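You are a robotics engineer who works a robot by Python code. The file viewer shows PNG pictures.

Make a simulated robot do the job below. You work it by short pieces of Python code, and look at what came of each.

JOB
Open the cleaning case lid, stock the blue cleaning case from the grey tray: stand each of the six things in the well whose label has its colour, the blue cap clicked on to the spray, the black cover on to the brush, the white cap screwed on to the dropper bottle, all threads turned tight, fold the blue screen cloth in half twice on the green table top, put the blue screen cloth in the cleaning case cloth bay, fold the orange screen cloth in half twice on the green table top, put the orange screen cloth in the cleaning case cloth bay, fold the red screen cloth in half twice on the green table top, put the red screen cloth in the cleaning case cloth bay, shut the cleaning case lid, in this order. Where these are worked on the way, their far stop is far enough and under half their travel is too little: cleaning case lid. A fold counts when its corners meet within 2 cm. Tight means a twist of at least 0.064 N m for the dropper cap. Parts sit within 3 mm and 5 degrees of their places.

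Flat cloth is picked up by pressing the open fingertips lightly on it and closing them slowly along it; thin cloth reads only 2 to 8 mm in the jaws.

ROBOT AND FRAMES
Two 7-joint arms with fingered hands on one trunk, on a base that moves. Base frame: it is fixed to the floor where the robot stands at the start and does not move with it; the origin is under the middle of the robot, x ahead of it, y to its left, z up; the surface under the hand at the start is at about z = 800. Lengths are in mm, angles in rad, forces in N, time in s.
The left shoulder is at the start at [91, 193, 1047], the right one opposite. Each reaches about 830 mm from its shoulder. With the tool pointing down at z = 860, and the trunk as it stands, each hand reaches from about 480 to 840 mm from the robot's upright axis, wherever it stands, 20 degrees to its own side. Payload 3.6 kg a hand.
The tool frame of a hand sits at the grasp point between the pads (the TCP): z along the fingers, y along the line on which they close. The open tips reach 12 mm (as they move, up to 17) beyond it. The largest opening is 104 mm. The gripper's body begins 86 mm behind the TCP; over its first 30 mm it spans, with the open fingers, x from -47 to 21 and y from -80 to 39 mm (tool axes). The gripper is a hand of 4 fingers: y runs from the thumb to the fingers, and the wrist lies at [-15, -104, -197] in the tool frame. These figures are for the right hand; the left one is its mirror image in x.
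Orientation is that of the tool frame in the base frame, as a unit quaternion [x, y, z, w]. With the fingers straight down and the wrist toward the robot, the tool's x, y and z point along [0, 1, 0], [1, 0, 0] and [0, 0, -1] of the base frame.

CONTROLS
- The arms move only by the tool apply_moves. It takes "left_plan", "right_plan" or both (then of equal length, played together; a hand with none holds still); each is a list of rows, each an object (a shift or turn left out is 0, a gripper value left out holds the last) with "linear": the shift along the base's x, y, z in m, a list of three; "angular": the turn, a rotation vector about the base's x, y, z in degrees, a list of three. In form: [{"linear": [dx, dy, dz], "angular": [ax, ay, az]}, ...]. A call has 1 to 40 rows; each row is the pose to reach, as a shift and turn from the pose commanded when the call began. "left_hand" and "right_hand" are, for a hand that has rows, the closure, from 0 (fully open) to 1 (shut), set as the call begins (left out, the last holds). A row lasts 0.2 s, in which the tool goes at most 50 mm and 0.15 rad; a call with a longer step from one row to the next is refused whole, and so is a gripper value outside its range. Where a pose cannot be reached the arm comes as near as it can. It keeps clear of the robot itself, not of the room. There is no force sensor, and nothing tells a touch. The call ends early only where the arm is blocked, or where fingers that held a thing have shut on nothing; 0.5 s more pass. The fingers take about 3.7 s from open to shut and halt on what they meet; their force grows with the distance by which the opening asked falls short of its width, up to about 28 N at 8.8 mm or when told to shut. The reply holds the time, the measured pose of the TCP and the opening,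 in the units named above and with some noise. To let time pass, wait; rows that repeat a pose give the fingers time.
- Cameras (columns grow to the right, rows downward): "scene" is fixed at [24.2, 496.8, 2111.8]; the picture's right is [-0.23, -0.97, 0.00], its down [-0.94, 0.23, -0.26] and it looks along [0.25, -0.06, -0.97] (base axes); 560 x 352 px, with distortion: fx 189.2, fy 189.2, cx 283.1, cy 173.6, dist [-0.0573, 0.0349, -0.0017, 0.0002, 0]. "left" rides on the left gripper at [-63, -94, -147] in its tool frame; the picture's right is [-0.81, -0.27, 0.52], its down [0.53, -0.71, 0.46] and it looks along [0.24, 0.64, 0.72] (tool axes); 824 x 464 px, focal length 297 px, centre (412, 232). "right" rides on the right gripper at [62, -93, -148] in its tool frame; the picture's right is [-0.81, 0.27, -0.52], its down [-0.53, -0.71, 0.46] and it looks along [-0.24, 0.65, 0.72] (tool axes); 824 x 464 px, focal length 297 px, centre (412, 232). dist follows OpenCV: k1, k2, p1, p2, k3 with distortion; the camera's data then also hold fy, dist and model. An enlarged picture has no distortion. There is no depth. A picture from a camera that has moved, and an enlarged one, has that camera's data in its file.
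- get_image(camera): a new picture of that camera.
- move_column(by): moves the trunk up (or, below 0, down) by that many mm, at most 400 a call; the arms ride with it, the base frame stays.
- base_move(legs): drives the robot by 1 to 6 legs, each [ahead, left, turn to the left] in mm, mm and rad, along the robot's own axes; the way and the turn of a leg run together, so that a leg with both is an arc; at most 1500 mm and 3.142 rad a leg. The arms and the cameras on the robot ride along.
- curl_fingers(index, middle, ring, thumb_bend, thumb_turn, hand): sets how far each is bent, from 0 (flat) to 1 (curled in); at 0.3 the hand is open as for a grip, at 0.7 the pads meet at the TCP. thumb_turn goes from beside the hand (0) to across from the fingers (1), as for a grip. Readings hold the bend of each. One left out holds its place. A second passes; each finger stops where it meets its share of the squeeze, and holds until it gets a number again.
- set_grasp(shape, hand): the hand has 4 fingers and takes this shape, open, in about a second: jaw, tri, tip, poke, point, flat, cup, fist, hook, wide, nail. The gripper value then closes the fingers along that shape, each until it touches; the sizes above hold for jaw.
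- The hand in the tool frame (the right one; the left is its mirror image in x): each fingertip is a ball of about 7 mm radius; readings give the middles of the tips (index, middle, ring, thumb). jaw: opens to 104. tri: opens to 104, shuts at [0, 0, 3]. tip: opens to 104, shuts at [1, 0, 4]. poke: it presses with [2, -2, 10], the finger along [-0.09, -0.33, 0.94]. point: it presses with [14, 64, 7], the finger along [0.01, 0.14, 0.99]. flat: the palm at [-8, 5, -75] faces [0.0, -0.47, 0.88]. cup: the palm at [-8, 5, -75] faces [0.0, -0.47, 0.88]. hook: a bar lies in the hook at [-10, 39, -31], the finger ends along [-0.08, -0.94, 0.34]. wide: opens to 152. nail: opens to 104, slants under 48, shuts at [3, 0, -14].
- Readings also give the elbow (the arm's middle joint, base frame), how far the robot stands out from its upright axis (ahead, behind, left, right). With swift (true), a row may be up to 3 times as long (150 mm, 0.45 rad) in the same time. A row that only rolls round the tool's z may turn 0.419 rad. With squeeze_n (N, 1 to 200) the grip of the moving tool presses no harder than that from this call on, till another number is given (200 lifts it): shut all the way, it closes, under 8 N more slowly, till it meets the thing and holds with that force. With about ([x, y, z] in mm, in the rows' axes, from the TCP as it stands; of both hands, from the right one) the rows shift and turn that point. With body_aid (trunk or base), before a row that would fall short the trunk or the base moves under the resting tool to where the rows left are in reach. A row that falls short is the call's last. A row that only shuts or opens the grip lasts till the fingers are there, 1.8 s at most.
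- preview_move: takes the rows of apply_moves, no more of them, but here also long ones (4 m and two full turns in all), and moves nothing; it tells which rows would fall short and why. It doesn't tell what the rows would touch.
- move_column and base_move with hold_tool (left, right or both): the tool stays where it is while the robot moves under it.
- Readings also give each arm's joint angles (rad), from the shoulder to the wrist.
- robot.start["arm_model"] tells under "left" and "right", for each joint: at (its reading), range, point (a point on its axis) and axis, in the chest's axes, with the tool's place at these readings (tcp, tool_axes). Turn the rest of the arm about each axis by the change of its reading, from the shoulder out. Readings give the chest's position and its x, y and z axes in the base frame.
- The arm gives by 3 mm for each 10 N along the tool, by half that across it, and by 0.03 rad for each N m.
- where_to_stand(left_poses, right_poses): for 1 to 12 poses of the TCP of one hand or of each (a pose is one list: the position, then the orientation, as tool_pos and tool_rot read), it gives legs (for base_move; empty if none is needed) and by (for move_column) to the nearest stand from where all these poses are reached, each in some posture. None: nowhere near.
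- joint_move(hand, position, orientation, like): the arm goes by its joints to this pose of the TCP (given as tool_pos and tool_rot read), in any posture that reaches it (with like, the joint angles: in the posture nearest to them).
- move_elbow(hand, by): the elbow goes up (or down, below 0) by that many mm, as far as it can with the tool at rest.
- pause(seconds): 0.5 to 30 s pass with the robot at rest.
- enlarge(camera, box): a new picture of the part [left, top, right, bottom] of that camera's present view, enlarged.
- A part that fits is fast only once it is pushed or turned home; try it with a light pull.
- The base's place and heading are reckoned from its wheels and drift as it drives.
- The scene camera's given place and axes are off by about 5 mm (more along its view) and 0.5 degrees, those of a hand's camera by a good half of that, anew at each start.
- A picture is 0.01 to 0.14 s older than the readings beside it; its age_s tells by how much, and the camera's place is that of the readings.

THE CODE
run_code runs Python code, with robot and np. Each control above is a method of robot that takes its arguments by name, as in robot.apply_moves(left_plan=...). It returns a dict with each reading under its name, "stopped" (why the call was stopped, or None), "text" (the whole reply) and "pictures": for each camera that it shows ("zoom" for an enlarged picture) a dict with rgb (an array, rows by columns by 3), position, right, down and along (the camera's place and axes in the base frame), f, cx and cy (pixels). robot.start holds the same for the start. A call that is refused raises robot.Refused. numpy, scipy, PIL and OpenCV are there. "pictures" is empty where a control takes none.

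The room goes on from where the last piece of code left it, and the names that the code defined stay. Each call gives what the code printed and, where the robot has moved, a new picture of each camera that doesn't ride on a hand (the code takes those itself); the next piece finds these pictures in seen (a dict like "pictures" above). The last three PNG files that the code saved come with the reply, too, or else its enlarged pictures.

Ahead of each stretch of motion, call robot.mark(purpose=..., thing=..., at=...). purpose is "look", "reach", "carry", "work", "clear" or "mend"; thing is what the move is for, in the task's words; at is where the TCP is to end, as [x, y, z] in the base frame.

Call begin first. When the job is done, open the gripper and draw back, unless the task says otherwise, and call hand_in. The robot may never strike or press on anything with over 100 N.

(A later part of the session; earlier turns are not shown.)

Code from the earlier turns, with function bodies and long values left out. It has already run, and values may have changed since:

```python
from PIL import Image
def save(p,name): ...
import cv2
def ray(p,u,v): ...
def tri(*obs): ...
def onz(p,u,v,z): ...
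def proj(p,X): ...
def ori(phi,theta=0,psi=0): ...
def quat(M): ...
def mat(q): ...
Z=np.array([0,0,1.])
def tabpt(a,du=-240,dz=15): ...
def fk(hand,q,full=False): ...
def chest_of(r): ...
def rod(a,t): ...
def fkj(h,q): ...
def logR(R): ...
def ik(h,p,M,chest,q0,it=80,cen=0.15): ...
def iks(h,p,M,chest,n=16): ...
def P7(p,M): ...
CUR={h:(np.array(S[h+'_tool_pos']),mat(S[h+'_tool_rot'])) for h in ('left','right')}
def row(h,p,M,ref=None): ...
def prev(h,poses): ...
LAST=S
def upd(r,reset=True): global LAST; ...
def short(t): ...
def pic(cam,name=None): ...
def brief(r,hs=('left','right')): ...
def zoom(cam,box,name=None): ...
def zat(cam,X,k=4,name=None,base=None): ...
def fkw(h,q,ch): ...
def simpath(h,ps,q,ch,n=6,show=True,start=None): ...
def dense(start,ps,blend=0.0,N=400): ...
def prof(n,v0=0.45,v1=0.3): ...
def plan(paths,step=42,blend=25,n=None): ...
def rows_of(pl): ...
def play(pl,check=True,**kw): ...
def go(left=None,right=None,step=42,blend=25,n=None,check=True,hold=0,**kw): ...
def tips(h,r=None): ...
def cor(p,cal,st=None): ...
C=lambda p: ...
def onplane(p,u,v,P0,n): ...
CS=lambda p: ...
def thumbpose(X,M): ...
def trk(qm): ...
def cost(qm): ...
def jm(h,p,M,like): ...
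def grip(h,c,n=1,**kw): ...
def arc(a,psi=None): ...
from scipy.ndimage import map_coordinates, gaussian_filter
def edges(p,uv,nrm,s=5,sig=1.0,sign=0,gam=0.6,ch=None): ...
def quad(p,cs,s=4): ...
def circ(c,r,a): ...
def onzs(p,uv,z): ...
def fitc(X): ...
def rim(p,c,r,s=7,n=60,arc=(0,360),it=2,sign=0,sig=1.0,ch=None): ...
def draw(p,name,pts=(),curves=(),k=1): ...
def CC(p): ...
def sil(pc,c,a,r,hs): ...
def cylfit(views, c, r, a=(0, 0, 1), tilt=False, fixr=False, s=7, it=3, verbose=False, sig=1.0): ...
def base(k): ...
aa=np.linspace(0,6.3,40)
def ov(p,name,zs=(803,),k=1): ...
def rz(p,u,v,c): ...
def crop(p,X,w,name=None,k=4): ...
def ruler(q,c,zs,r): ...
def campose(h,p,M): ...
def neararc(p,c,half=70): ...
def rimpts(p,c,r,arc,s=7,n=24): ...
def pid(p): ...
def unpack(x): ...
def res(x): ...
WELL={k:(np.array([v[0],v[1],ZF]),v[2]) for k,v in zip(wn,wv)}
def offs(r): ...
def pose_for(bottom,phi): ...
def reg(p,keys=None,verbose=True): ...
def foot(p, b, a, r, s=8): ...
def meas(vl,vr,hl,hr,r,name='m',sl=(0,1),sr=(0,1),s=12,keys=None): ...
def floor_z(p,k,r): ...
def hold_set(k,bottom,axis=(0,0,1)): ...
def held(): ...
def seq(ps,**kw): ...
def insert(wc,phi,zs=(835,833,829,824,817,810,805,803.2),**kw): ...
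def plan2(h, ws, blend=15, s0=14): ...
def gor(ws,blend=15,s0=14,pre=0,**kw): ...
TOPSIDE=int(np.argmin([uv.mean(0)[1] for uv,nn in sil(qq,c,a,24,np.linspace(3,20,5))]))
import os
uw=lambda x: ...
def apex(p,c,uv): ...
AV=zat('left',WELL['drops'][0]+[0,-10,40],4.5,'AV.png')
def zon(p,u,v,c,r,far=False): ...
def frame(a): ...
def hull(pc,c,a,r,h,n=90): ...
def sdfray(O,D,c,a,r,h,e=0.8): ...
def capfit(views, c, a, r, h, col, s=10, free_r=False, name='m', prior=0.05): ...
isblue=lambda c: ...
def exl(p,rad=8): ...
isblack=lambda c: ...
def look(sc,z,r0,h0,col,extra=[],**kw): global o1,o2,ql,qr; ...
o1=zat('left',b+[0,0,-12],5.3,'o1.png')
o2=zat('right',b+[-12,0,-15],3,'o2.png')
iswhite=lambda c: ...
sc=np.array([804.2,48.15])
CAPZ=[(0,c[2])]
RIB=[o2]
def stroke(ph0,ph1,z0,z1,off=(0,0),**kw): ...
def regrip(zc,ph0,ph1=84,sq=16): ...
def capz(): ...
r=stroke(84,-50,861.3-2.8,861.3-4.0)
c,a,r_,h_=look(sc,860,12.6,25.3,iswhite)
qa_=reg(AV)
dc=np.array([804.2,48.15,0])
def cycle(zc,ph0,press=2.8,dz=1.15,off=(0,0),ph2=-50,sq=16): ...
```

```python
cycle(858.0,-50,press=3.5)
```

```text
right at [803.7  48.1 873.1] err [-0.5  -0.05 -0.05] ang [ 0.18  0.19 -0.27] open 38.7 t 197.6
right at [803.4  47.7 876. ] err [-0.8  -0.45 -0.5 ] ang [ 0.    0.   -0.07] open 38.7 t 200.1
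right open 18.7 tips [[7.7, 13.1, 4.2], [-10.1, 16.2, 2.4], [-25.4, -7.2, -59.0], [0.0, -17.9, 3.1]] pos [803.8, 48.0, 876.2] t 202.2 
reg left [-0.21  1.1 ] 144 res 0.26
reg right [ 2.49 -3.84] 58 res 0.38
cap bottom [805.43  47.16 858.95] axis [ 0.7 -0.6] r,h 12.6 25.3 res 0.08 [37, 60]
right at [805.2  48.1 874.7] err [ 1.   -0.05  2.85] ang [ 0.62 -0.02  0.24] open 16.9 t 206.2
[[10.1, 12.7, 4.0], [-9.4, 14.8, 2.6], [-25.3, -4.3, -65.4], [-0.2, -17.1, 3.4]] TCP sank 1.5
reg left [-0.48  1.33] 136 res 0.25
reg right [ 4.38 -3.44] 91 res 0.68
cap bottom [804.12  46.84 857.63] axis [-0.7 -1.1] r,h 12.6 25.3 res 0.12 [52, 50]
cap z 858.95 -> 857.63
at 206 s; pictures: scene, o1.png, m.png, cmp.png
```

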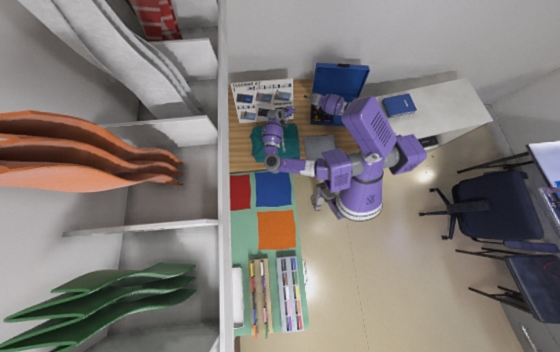

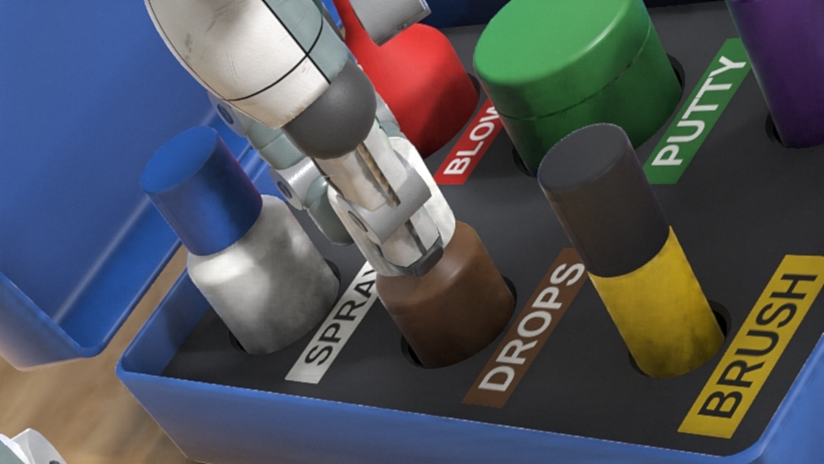

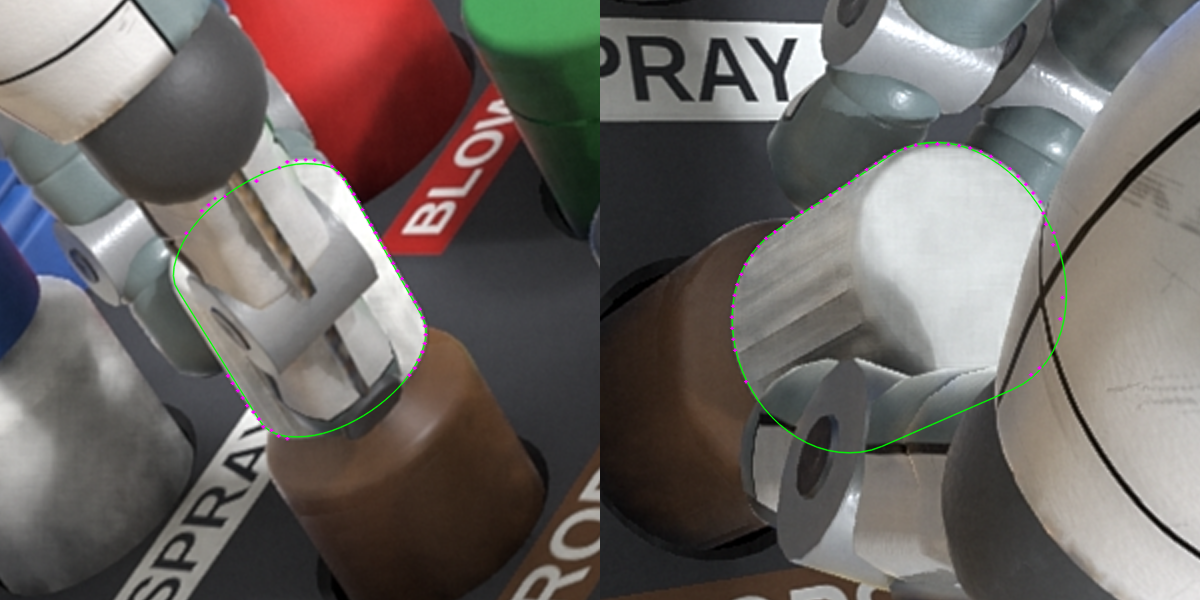

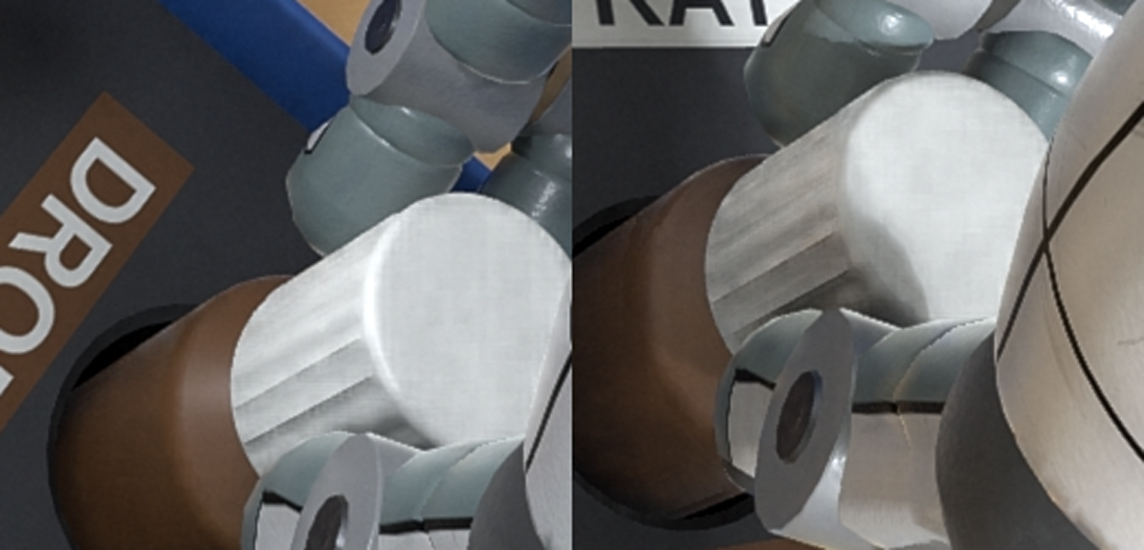

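```python
zc=857.6
regrip(zc,-50,ph1=70,sq=11);z0=LAST['right_tool_pos'][2]
c,a,r_,h_=look(sc,zc,12.6,25.3,iswhite);A=o2;AL=o1
off=5.5*np.array([np.cos(np.radians(30)),np.sin(np.radians(30))])
ps=[pose_for([*(sc+off*s),zc-3.0*s],70) for s in (0.5,1.0)]+[pose_for([*(sc+off),zc-3.0],70-55*s) for s in prof(9,0.5,0.5)[0]]
r=seq(ps);print(r['right_fingertips'])
c2,a,r_,h_=look(sc+off*.5,zc,12.6,25.3,iswhite)
Image.fromarray(np.vstack([cv2.resize(np.hstack([A['rgb'][80:330,300:560],o2['rgb'][80:330,300:560]]),None,fx=2.2,fy=2.2,interpolation=cv2.INTER_CUBIC),cv2.resize(np.hstack([AL['rgb'][110:360,280:540],o1['rgb'][110:360,280:540]]),None,fx=2.2,fy=2.2,interpolation=cv2.INTER_CUBIC)])).save('cmp.png')
os.remove('m.png')
```

```text
right at [803.7  47.8 871.6] err [-0.5  -0.35 -0.25] ang [ 0.43  0.16 -0.01] open 38.5 t 207.6
right at [803.8  48.3 876.1] err [-0.4   0.15  0.  ] ang [-0.05  0.36 -0.04] open 38.5 t 209.9
right open 18.5 tips [[9.3, 13.7, 4.0], [-8.4, 14.9, 4.3], [-24.5, -7.4, -60.2], [0.2, -17.8, 3.0]] pos [804.1, 48.1, 876.0] t 211.8 
reg left [-0.32  0.89] 137 res 0.29
reg right [ 3.07 -3.31] 60 res 0.3
cap bottom [804.18  47.18 858.55] axis [-0.3  0.3] r,h 12.6 25.3 res 0.09 [53, 65]
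right at [808.6  50.6 875.3] err [-0.36 -0.3   2.2 ] ang [ 0.28  0.36 -0.21] open 18.2 t 214.4
[[9.0, 12.9, 3.5], [-8.4, 14.9, 3.5], [-25.1, -3.7, -65.5], [0.5, -17.6, 2.9]]
reg left [-0.15  0.84] 128 res 0.23
reg right [ 0.27 -1.68] 51 res 1.57
cap bottom [808.89  49.08 858.53] axis [-1.9  2. ] r,h 12.6 25.3 res 0.08 [44, 56]
at 214 s; pictures: scene, o1.png, cmp.png
```

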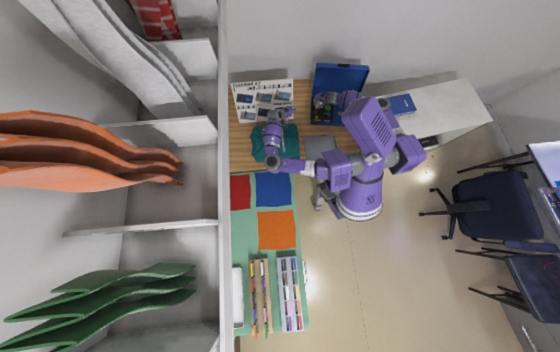

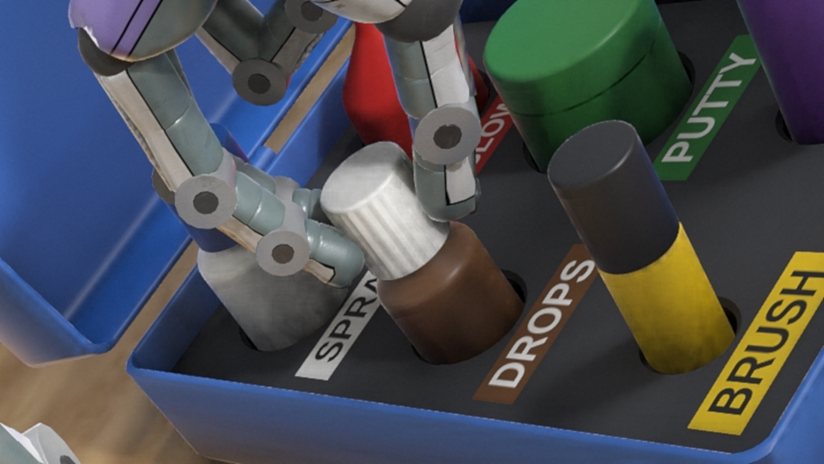

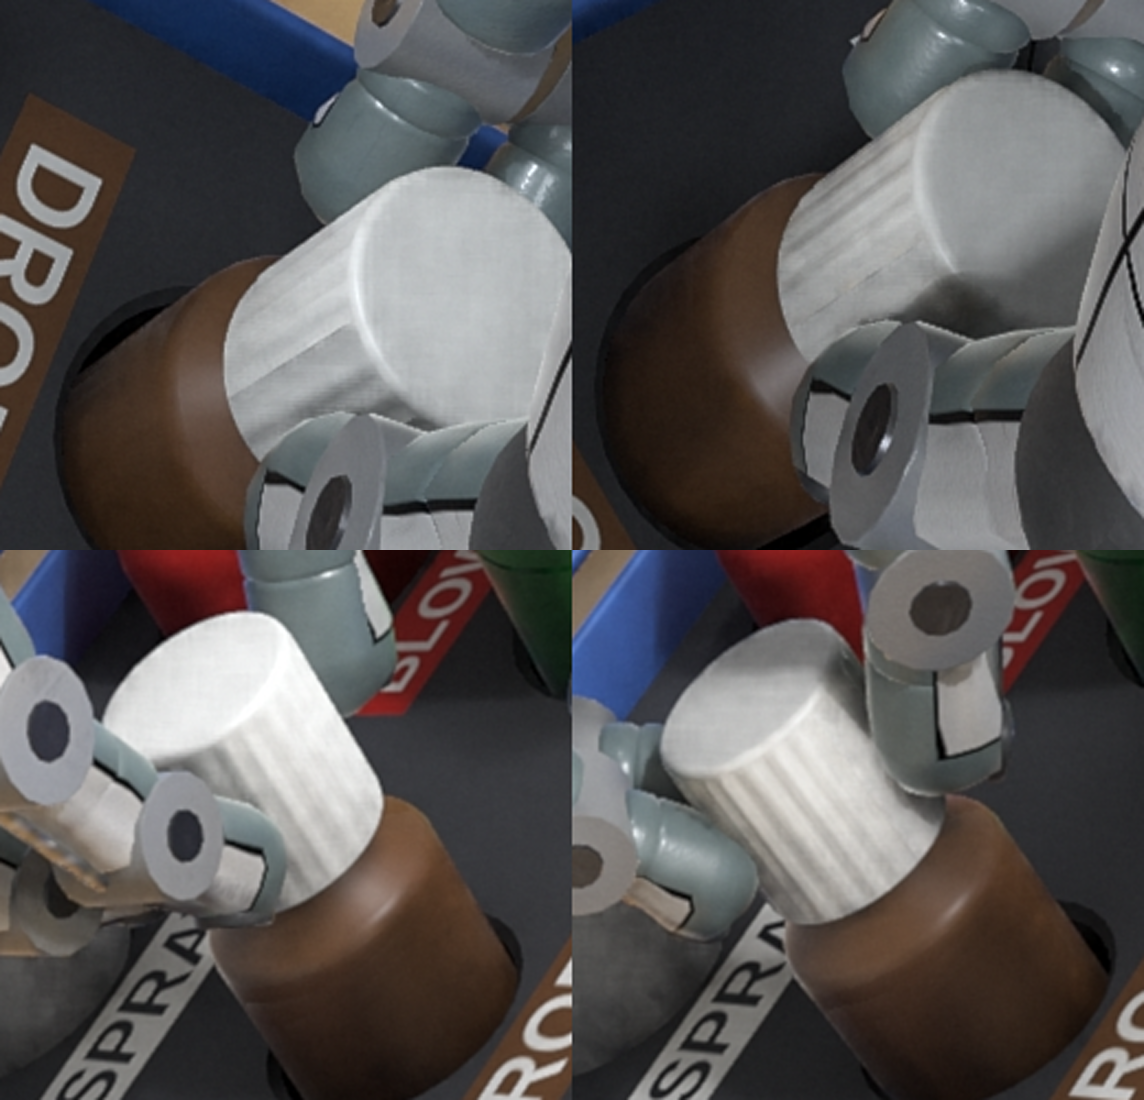

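```python
o2w=zat('right',[sc[0],sc[1],845],1.8,'o2.png')
ql=reg(o1);qr=reg(o2w)
cs,as_,rs,e,PT=cylfit([(ql,28,43),(qr,27,42)],[sc[0],sc[1],803.6],15.5,s=12,tilt=True);print('dropper',cs,cs+as_*25,cs+as_*55,as_*57.3,rs,e)
draw(ql,'ml.png',[PT[0]],[proj(CC(ql),circ(*WELL[k],aa)) for k in WELL])
c2,a,r_,h_=capfit([(ql,exl(ql,9)),(qr,exl(qr,9)[1:])],c2,Z,12.6,25.3,iswhite,s=8)
```

```text
reg left [-0.15  0.84] 128 res 0.23
reg right [ 4.63 -4.47] 89 res 1.19
dropper [803.89  48.99 803.6 ] [805.27  49.27 828.56] [806.92  49.62 858.51] [ 3.16  0.66 57.21] 15.44979649176147 0.15313976455166323
cap bottom [806.07  49.95 859.7 ] axis [0.8 0.7] r,h 12.6 25.3 res 0.13 [45, 59]
at 214 s; pictures: o2.png, ml.png, m.png
```

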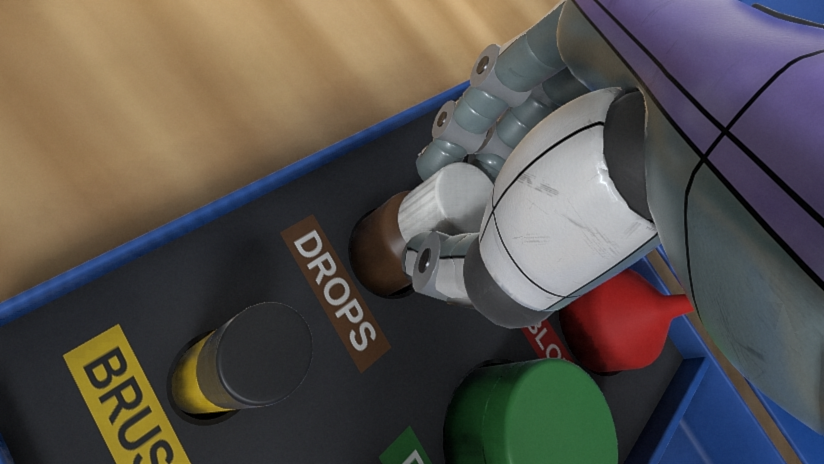

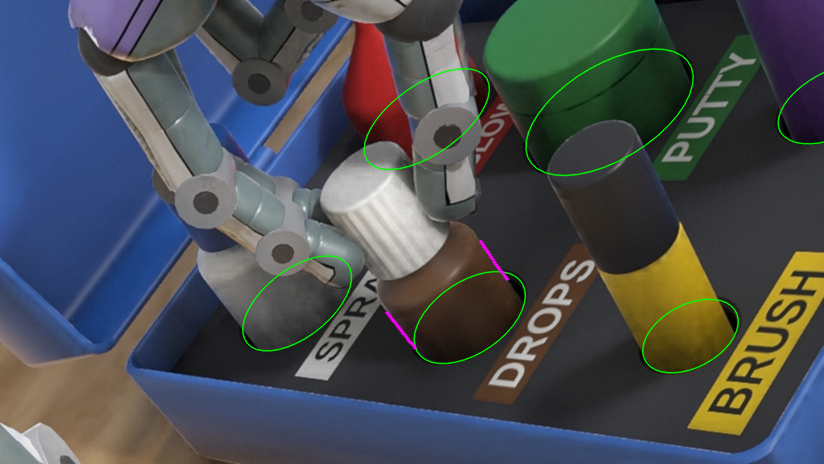

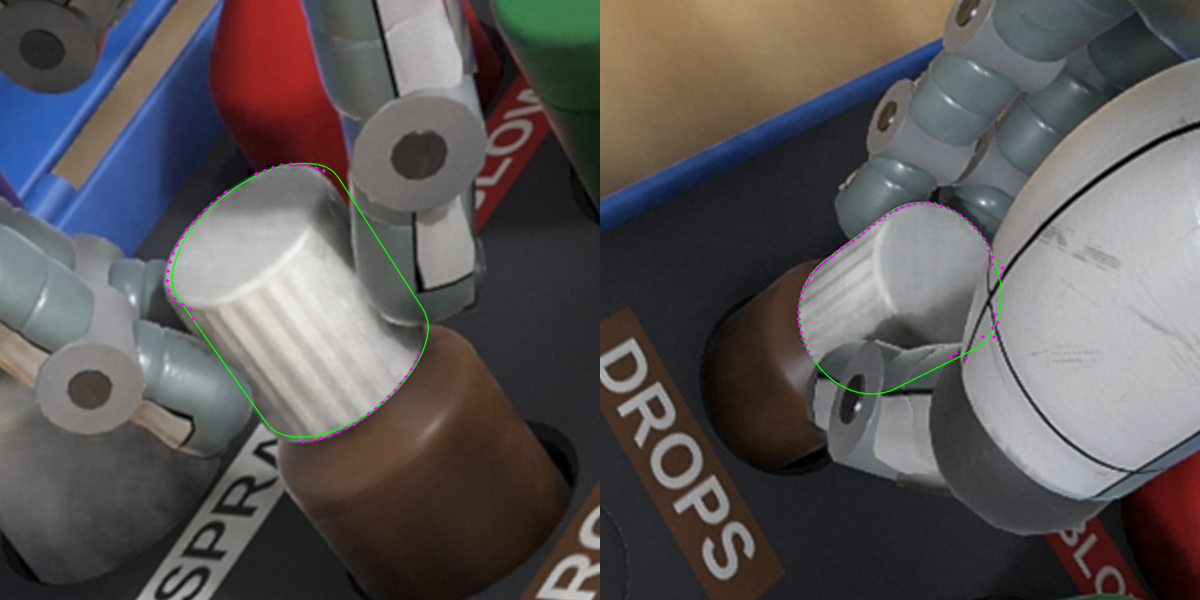

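```python
A=zat('right',[sc[0],sc[1],868],5);AL=zat('left',[sc[0],sc[1],865],6)
off2=8.7*np.array([np.cos(np.radians(22)),np.sin(np.radians(22))])
ps=[pose_for([*(sc+off2),zc-3.0],15)]+[pose_for([*(sc+off2),zc-3.0],15-42*s) for s in prof(7,0.5,0.5)[0]]
r=seq(ps);print(r['right_fingertips'])
B=zat('right',[sc[0],sc[1],868],5);BL=zat('left',[sc[0],sc[1],865],6)
def cmp4(A,B,AL,BL):
    f=lambda p:cv2.resize(p['rgb'][60:400,240:600],None,fx=1.6,fy=1.6,interpolation=cv2.INTER_CUBIC)
    Image.fromarray(np.vstack([np.hstack([f(A),f(B)]),np.hstack([f(AL),f(BL)])])).save('cmp.png')
cmp4(A,B,AL,BL)
print(reg(BL) is None)
```

```text
right at [811.3  51.1 874.9] err [-0.97 -0.31  1.8 ] ang [0.35 0.08 0.09] open 18.7 t 216.3
[[7.7, 13.1, 2.8], [-8.4, 14.9, 3.5], [-25.1, -3.7, -65.5], [-0.3, -18.9, 1.8]]
reg left [-0.7   1.38] 114 res 0.35
False
at 216 s; pictures: scene, cmp.png
```

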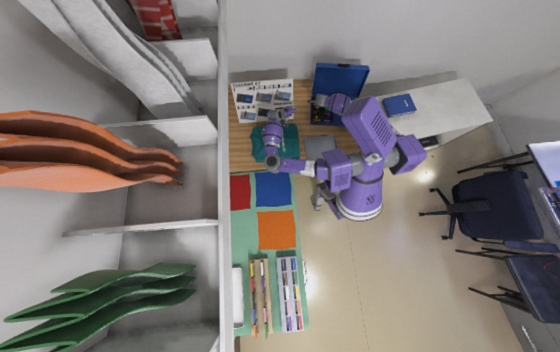

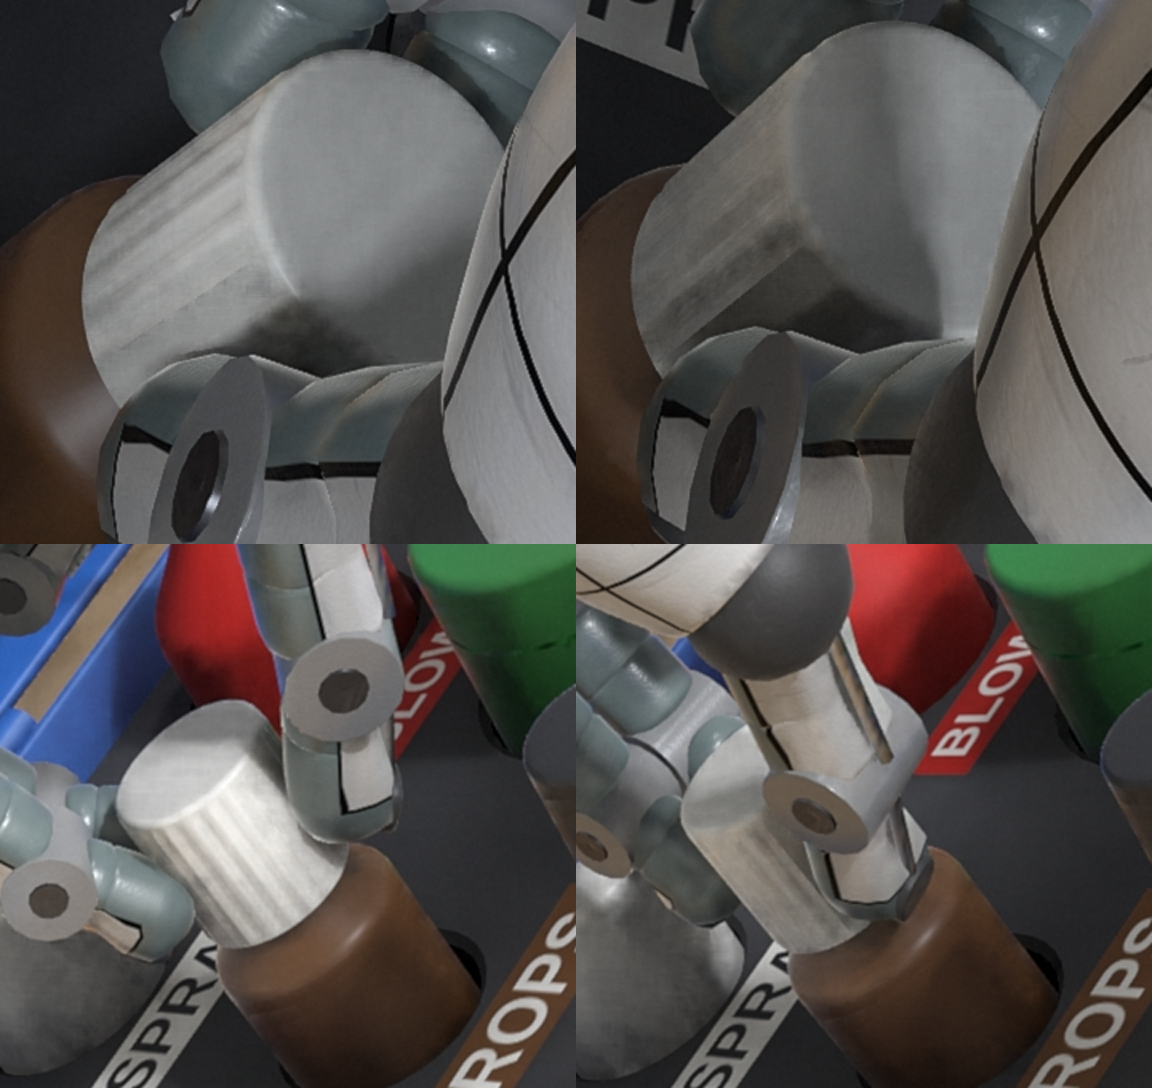

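```python
def unwrap(p,c0):
    c,a,r_,h_=capfit([(p,exl2(p))],c0,Z,12.6,25.3,lambda c:c.min()>60 and c.max()-c.min()<25,s=14,prior=0.5)
    pc=CC(p);M=p['tool'][1];x=M[:,0]-(M[:,0]@a)*a;x/=np.linalg.norm(x);y=np.cross(a,x)
    t=np.radians(np.arange(-10,130,0.2));hh=np.linspace(23,2,120)
    P=c+12.5*(np.cos(t)[None,:,None]*x+np.sin(t)[None,:,None]*y)+hh[:,None,None]*a;uv=proj(pc,P.reshape(-1,3)).reshape(len(hh),len(t),2)
    g=map_coordinates(p['rgb'].astype(float).mean(2),[uv[...,1]-.5,uv[...,0]-.5],order=1);g=gaussian_filter(g,(8,1.5));g=g/gaussian_filter(g,(0,35));return np.clip(128+(g-1)*1100,0,255).astype(np.uint8)
def exl2(p):
    pc=CC(p);T=p['tool'][0]+p['tool'][1]@np.array([0,-18,3]);return [(*proj(pc,T),95),(*(proj(pc,T)+[130,0]),90),(*(proj(pc,T)+[230,-90]),90)]
ua=unwrap(A,A['tool'][0]+[-1,0,-17]);ub=unwrap(B,B['tool'][0]+[-1.5,0,-17])
Image.fromarray(np.vstack([ua,np.zeros((6,ua.shape[1]),np.uint8),ub])).save('cmp.png')
```

```text
cap bottom [807.16  49.92 861.93] axis [0.1 1. ] r,h 12.6 25.3 res 0.03 [48]
cap bottom [818.79  35.17 838.83] axis [ 4.8 -0. ] r,h 12.6 25.3 res 0.09 [46]
at 216 s; pictures: m.png, cmp.png
```

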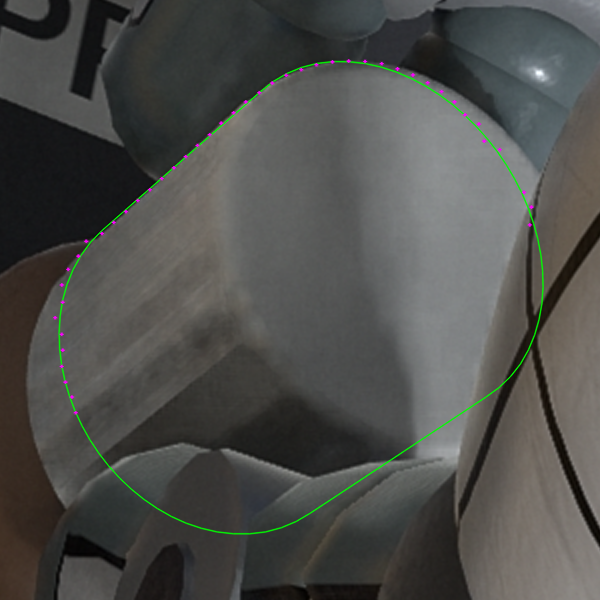

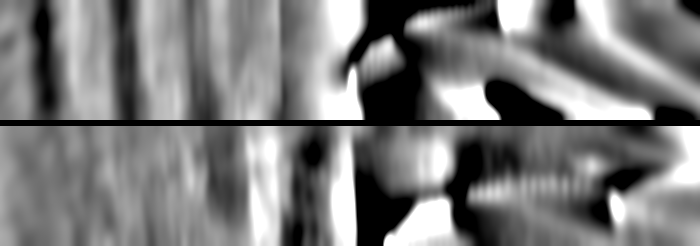

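```python
HP=np.array([690,150.])
ML=ori(-25,0,-80);zb_=905.
gl=np.array([HP[0],HP[1],zb_+27])-ML@np.array([0,0,3.0]);prel=gl-ML@np.array([0,0,62])
ph=-27
R_=[(*pose_for([*sc,zc+0.5],ph),6),(*pose_for([*sc,zc+36],ph),18),(*pose_for([sc[0]-8,sc[1]+8,zb_+54],0),30),(*pose_for([*HP,zb_+54],50),10)]
pr=plan2('right',R_,blend=5,s0=5)
pl_=plan({'left':[(prel,ML)]},n=len(pr))['left']
print(len(pr),robot.preview_move(**rows_of({'right':pr,'left':pl_}))['text'][:400])
print(prev('left',[(prel,ML),(gl,ML)]))
```

```text
15 every row is in reach
left fingertips at the last pose, as now bent (base frame): [[768.0, 180.0, 949.0], [770.0, 181.0, 932.0], [774.0, 187.0, 916.0], [663.0, 231.0, 943.0]]
right fingertips at the last pose, as now bent (base frame): [[692.0, 165.0, 974.0], [706.0, 156.0, 973.0], [707.0, 131.0, 1043.0], [678.0, 136.0, 975.0]]
every row is in reach
left fingertips at the last pose, as now bent (base frame): [[742.0, 125.0, 938.0], [744.0, 126.0, 921.0], [748.0, 132.0, 905.0], [637.0, 176.0, 932.0]]
at 216 s; pictures: scene
```

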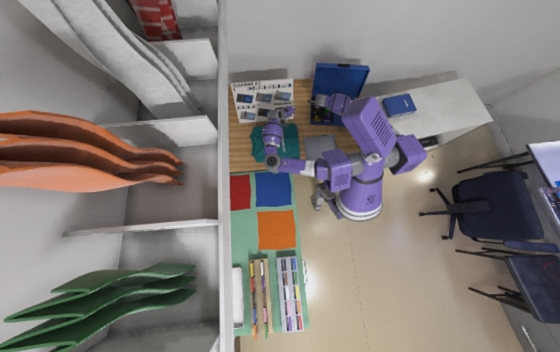

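```python
robot.mark(purpose='work',thing='hold the dropper bottle to turn its cap tight',at=gl.tolist())
r=play({'right':pr,'left':pl_},left_hand=0.4);brief(r);print(r['right_fingertips'],r['left_fingertips'])
o1=zat('left',[*HP,zb_+35],2.6,'o1.png');o2=zat('right',[*HP,zb_+35],2.6,'o2.png')
cs,as_,rs,e,PT=cylfit([(o1,4,38),(o2,3,30,(TOPSIDE,))],[*HP,zb_],15.5,s=25,tilt=True,it=4);print('dropper',cs,as_*57.3,rs,e)
draw(o1,'o1.png',[PT[0]]);draw(o2,'o2.png',[PT[1]])
```

```text
right at [689.5 150.4 977. ] err [-0.5  0.4 -0.5] ang [ 0.26  0.39 -0.13] open 16.9 t 219.7
left at [717.4 208.  943. ] err [ 0.35 -0.02 -0.29] ang [-0.13 -0.    0.19] open 61.9 t 219.7
t 219.7 stopped None
left [717.4, 208.0, 943.0] [0.645, 0.412, -0.542, 0.347] open 61.9 q [1.279, 0.705, -0.77, 0.78, 2.471, -1.419, -0.304] elbow [431.0, 380.0, 1038.0]
right [689.5, 150.4, 977.0] [0.343, 0.939, 0.001, -0.004] open 16.9 q [1.92, 0.169, -1.494, 1.527, 1.145, -1.058, 0.564] elbow [546.0, -215.0, 1162.0]
[[9.1, 13.8, 4.1], [-8.4, 14.9, 3.5], [-25.1, -3.7, -65.5], [1.3, -18.4, 3.2]] [[-6.4, 38.2, 3.3], [11.4, 37.9, 4.5], [26.8, 39.5, 0.1], [-0.8, -38.8, 3.4]]
dropper [687.72 145.09 905.  ] [ 1.38  3.43 57.18] 15.47792688670483 0.046347373456569585
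at 220 s; pictures: scene, o1.png, o2.png
```

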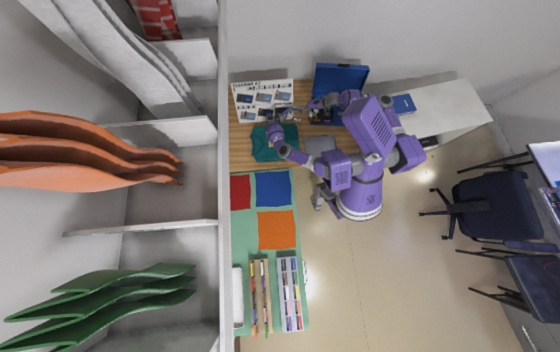

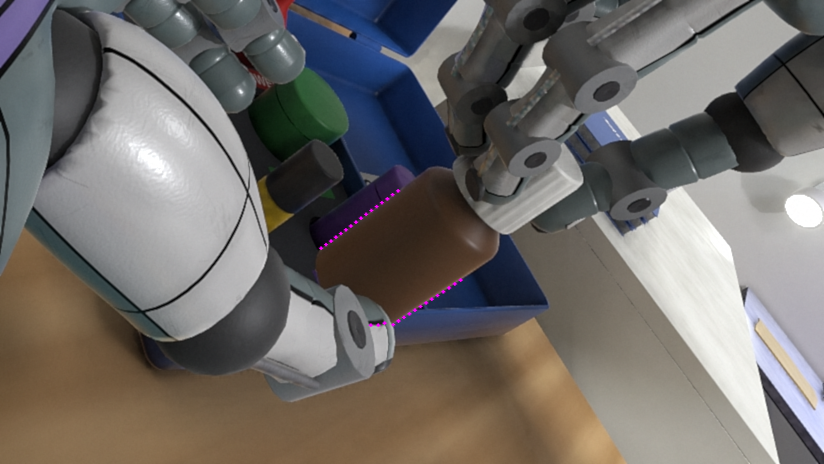

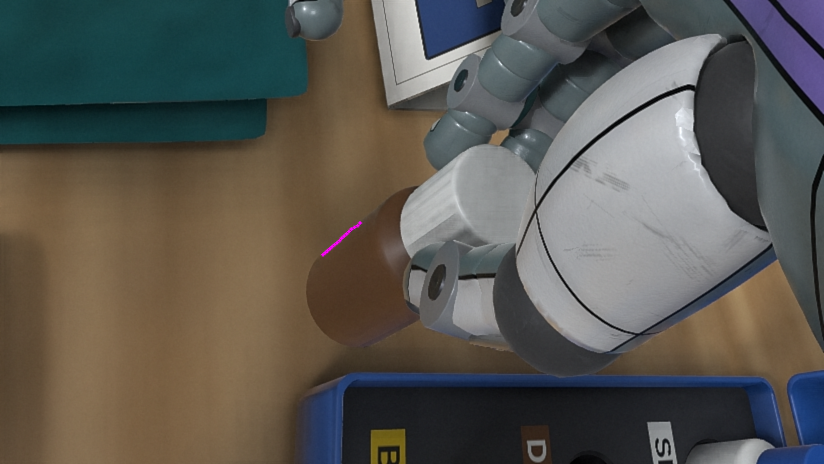

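```python
h0=foot(o2,cs,as_,15.2,16);print('foot dh',h0,foot(o1,cs,as_,15.2,16))
hold_set('brown',cs+as_*np.clip(h0,-2,2),as_)
ML=ori(-25,0,-88);gl=np.array([HP[0],HP[1],zb_+31])-ML@np.array([0,0,3.5])
r=go(left=[(gl-ML@np.array([0,0,40]),ML),(gl,ML)],right=[pose_for([*HP,zb_],50)],step=18,blend=5)
o1=zat('left',[*HP,zb_+35],2.6,'o1.png');o2=zat('right',[*HP,zb_+35],2.6,'o2.png')
print(tips('left'))
```

```text
foot dh 3.6815691923585323 -1.0842489609360217
left at [692.1 152.8 935.7] err [ 0.62 -0.37 -0.42] ang [-0.01  0.26  0.34] open 61.9 t 221.4
right at [690.8 150.8 975.5] err [ 0.27  0.24 -0.2 ] ang [-0.2   0.21 -0.13] open 17.2 t 221.4
[[725.37 133.66 941.83]
 [724.78 133.26 924.  ]
 [728.22 137.07 908.75]
 [655.41 165.88 936.55]]
at 221 s; pictures: scene, o1.png, o2.png
```

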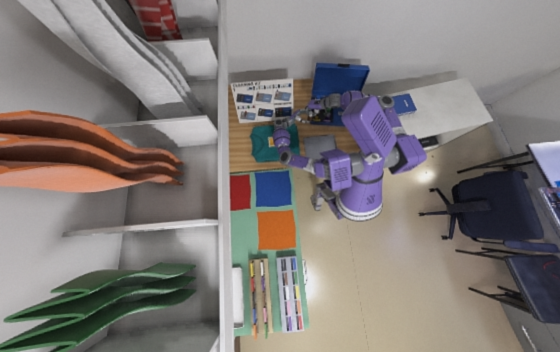

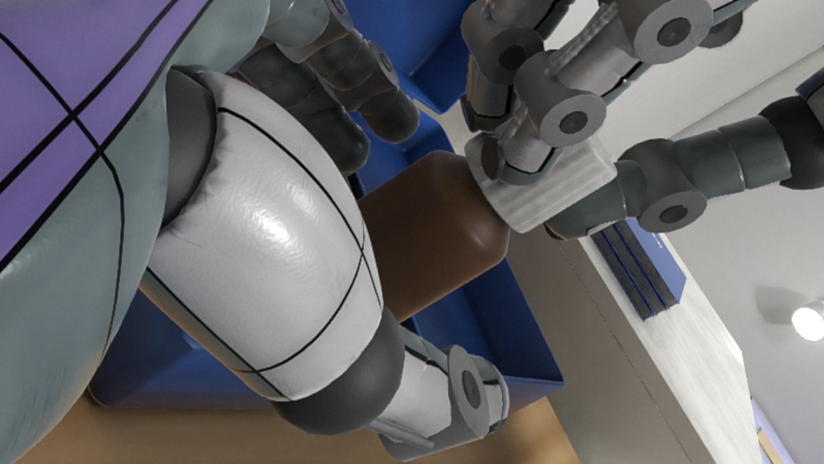

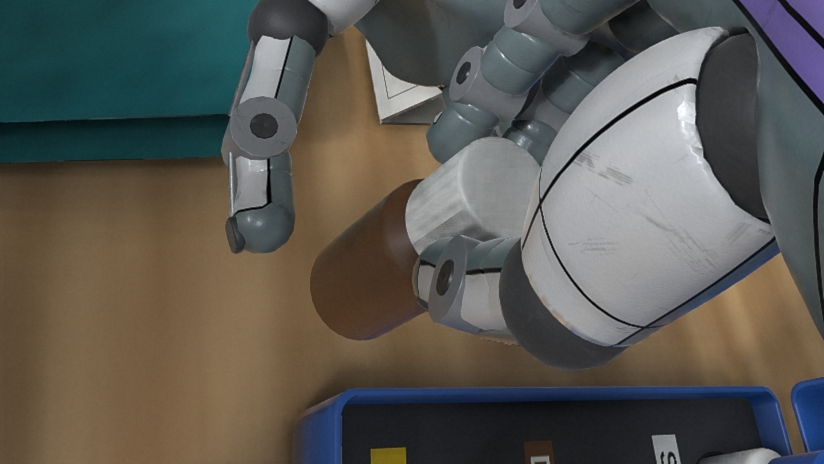

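```python
r=grip('left',1.0,squeeze_n=20)
A=zat('right',[*HP,zb_+62],5);AL=zat('left',[*HP,zb_+58],4.5)
print(LAST['right_fingertips'])
ps=[pose_for([*HP,zb_],50-30*s) for s in prof(6,0.5,0.5)[0]]
r=seq(ps,squeeze_n=11);print(r['right_fingertips'],r['left_fingertips'],r['left_tool_pos'],r['left_tool_rot'])
B=zat('right',[*HP,zb_+62],5);BL=zat('left',[*HP,zb_+58],4.5)
cmp4(A,B,AL,BL)
```

```text
left open 21.3 tips [[-6.1, 17.5, 3.9], [10.1, 17.0, 2.6], [28.2, 14.9, 0.3], [-1.0, -23.0, 2.6]] pos [691.9, 153.2, 935.6] t 223.7 
[[9.1, 13.8, 4.1], [-9.4, 15.2, 4.0], [-25.1, -3.7, -65.5], [0.1, -17.7, 2.5]]
right at [690.8 150.3 975.4] err [ 0.06  0.08 -0.3 ] ang [0.2  0.06 0.05] open 16.1 t 225.5
[[9.2, 12.8, 4.2], [-7.6, 16.0, 4.1], [-25.1, -3.7, -65.5], [-3.2, -17.1, 3.0]] [[-5.4, 18.4, 4.1], [10.9, 17.0, 3.4], [27.9, 14.9, 0.0], [-0.1, -21.9, 2.9]] [691.7, 152.8, 935.9] [0.606, 0.387, -0.587, 0.373]
at 226 s; pictures: scene, cmp.png
```

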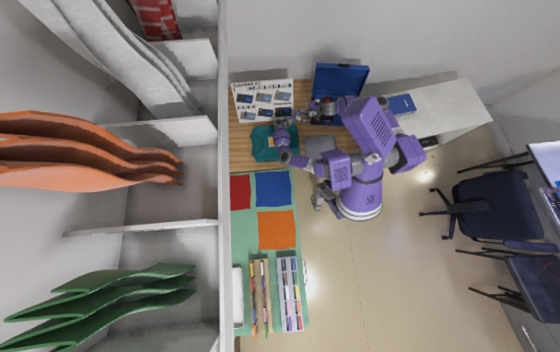

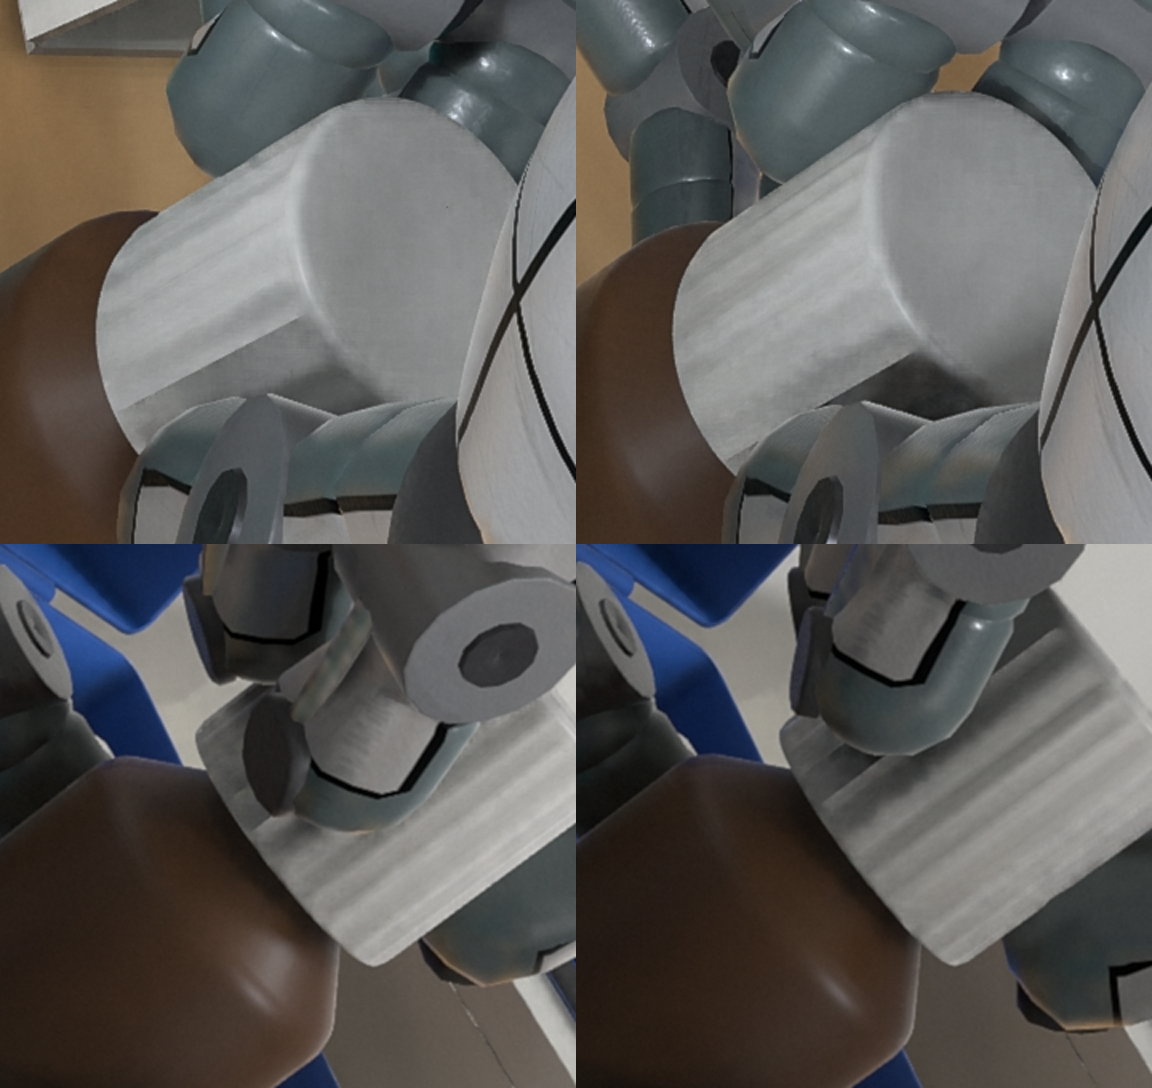

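```python
A,AL=B,BL
ps=[pose_for([*HP,zb_],20-30*s) for s in prof(6,0.5,0.5)[0]]
r=seq(ps);print(r['right_fingertips'],r['left_fingertips'],r['left_tool_pos'],r['left_tool_rot'])
B=zat('right',[*HP,zb_+62],5);BL=zat('left',[*HP,zb_+58],4.5)
cmp4(A,B,AL,BL)
```

```text
right at [690.9 151.  975.7] err [0.15 1.18 0.  ] ang [ 0.17  0.19 -0.54] open 15.6 t 227.2
[[7.9, 7.8, 3.2], [-10.2, 16.3, 4.3], [-25.1, -3.7, -65.5], [4.8, -14.1, 1.8]] [[-6.0, 17.3, 5.6], [10.9, 17.0, 3.4], [27.0, 15.9, -0.2], [-0.1, -21.9, 2.9]] [690.6, 151.5, 935.5] [0.609, 0.386, -0.585, 0.371]
at 227 s; pictures: scene, cmp.png
```

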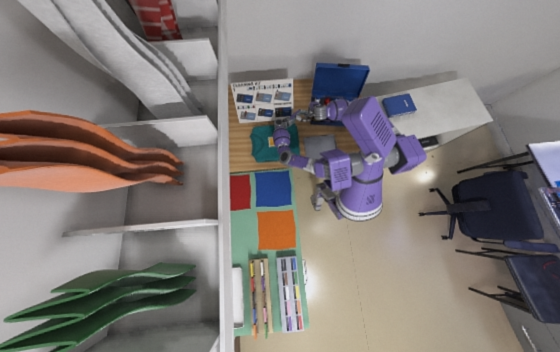

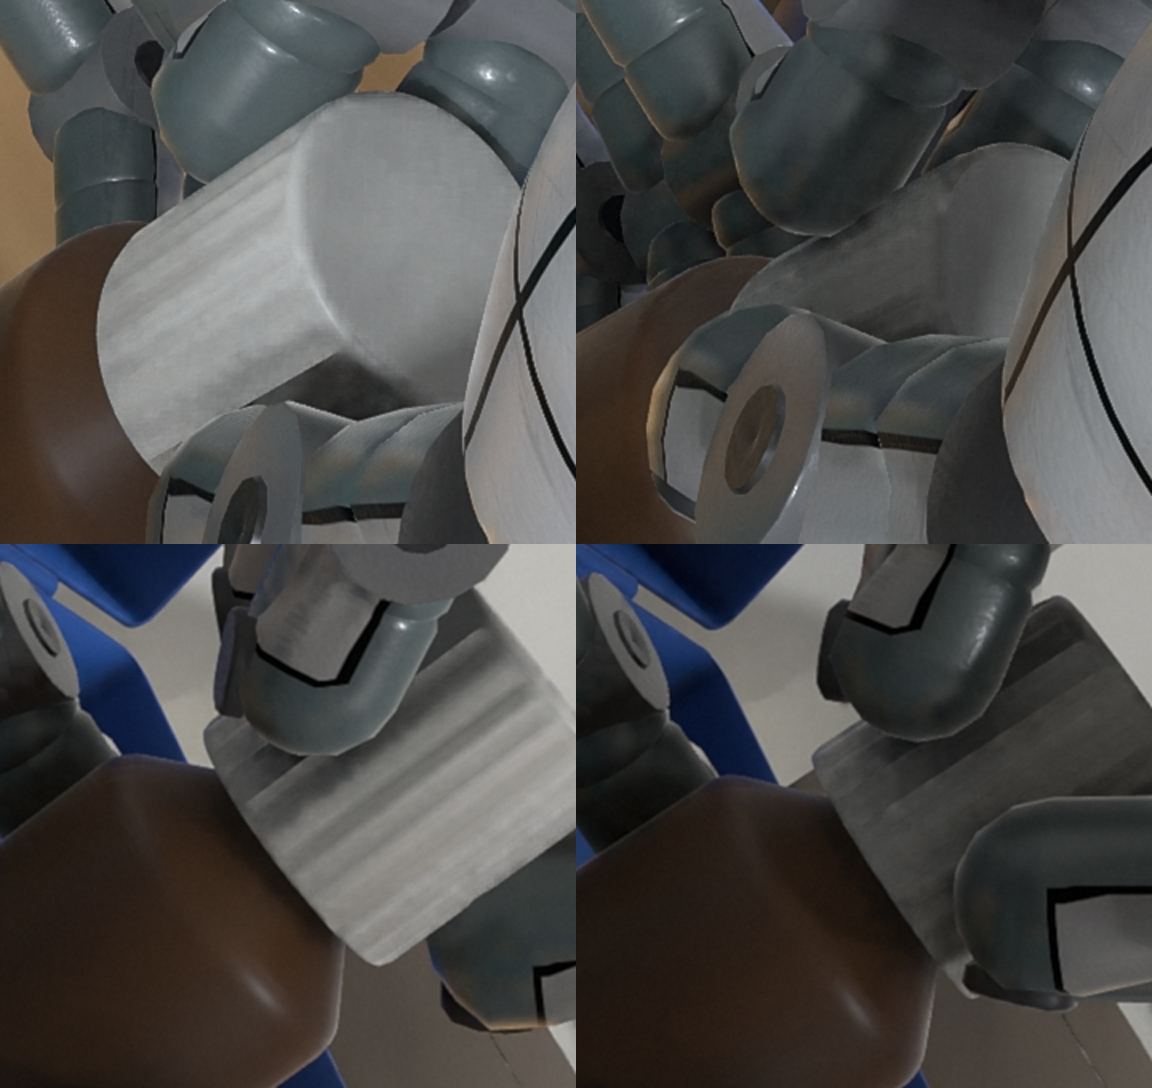

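```python
robot.mark(purpose='carry',thing='brown dropper bottle',at=[804,48,876])
r=play({'right':[CUR['right']]},right_hand=0.62,check=False)
pc_=np.array([HP[0]-0.3,HP[1]-0.3,zb_+54+18.0])
r=go(right=[(pc_,ori(30))],step=40)
r=grip('right',1.0,squeeze_n=12)
assert 12<r['right_opening']<24
hold_set('brown',[*HP,zb_])
robot.mark(purpose='clear',thing='brown dropper bottle',at=[700,295,960])
r=play({'left':[CUR['left']]},left_hand=0.4,check=False)
r=go(left=[(gl-ML@np.array([0,0,55])+[0,0,8],ML),((700,295,960),ori(-52,8))],blend=15,left_hand=0.4)
wc=WELL['drops'][0]
robot.mark(purpose='carry',thing='brown dropper bottle',at=[804,48,876])
r=gor([(*pose_for([wc[0],wc[1],905],30),14),(*pose_for([wc[0],wc[1],840],30),6)],blend=8)
b,a=held()
o1=zat('left',b+[0,0,25],5.3,'o1.png');o2=zat('right',b+[-15,0,12],2.8)
c,a,hs=meas(o1,o2,(2,40),(2,30),15.5,sr=(TOPSIDE,),s=16);print('well',wc)
```

```text
right at [690.4 149.9 975.2] err [-0.35  0.08 -0.5 ] ang [ 0.16  0.18 -0.06] open 40.8 t 228.7
right at [689.6 149.5 976.5] err [-0.1 -0.2 -0.5] ang [ 0.06  0.1  -0.1 ] open 40.8 t 230.8
right open 17.4 tips [[9.2, 12.9, 4.1], [-9.5, 14.0, 3.9], [-24.7, -6.5, -61.5], [0.0, -18.2, 2.9]] pos [689.9, 149.7, 976.5] t 232.7 
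left at [691.5 153.3 935.7] err [ 0.02  0.13 -0.42] ang [0.02 0.09 0.04] open 61.1 t 234.2
left at [700.1 294.4 960. ] err [ 0.1 -0.6  0. ] ang [-0.04 -0.28  0.19] open 61.4 t 237.6
right at [803.4  48.1 911. ] err [-0.57  0.06 -1.  ] ang [ 0.11  0.2  -0.1 ] open 16.4 t 239.9
reg left [-0.57  1.48] 128 res 0.25
reg right [ 0.39 -1.94] 79 res 1.23
foot [797.81  50.46 840.  ] axis [ 3.3 -3.6] r 15.55 res 0.03 dh [-1.6  0. ]
well [804.27  48.34 828.53]
at 240 s; pictures: scene, o1.png, ml.png, mr.png
```

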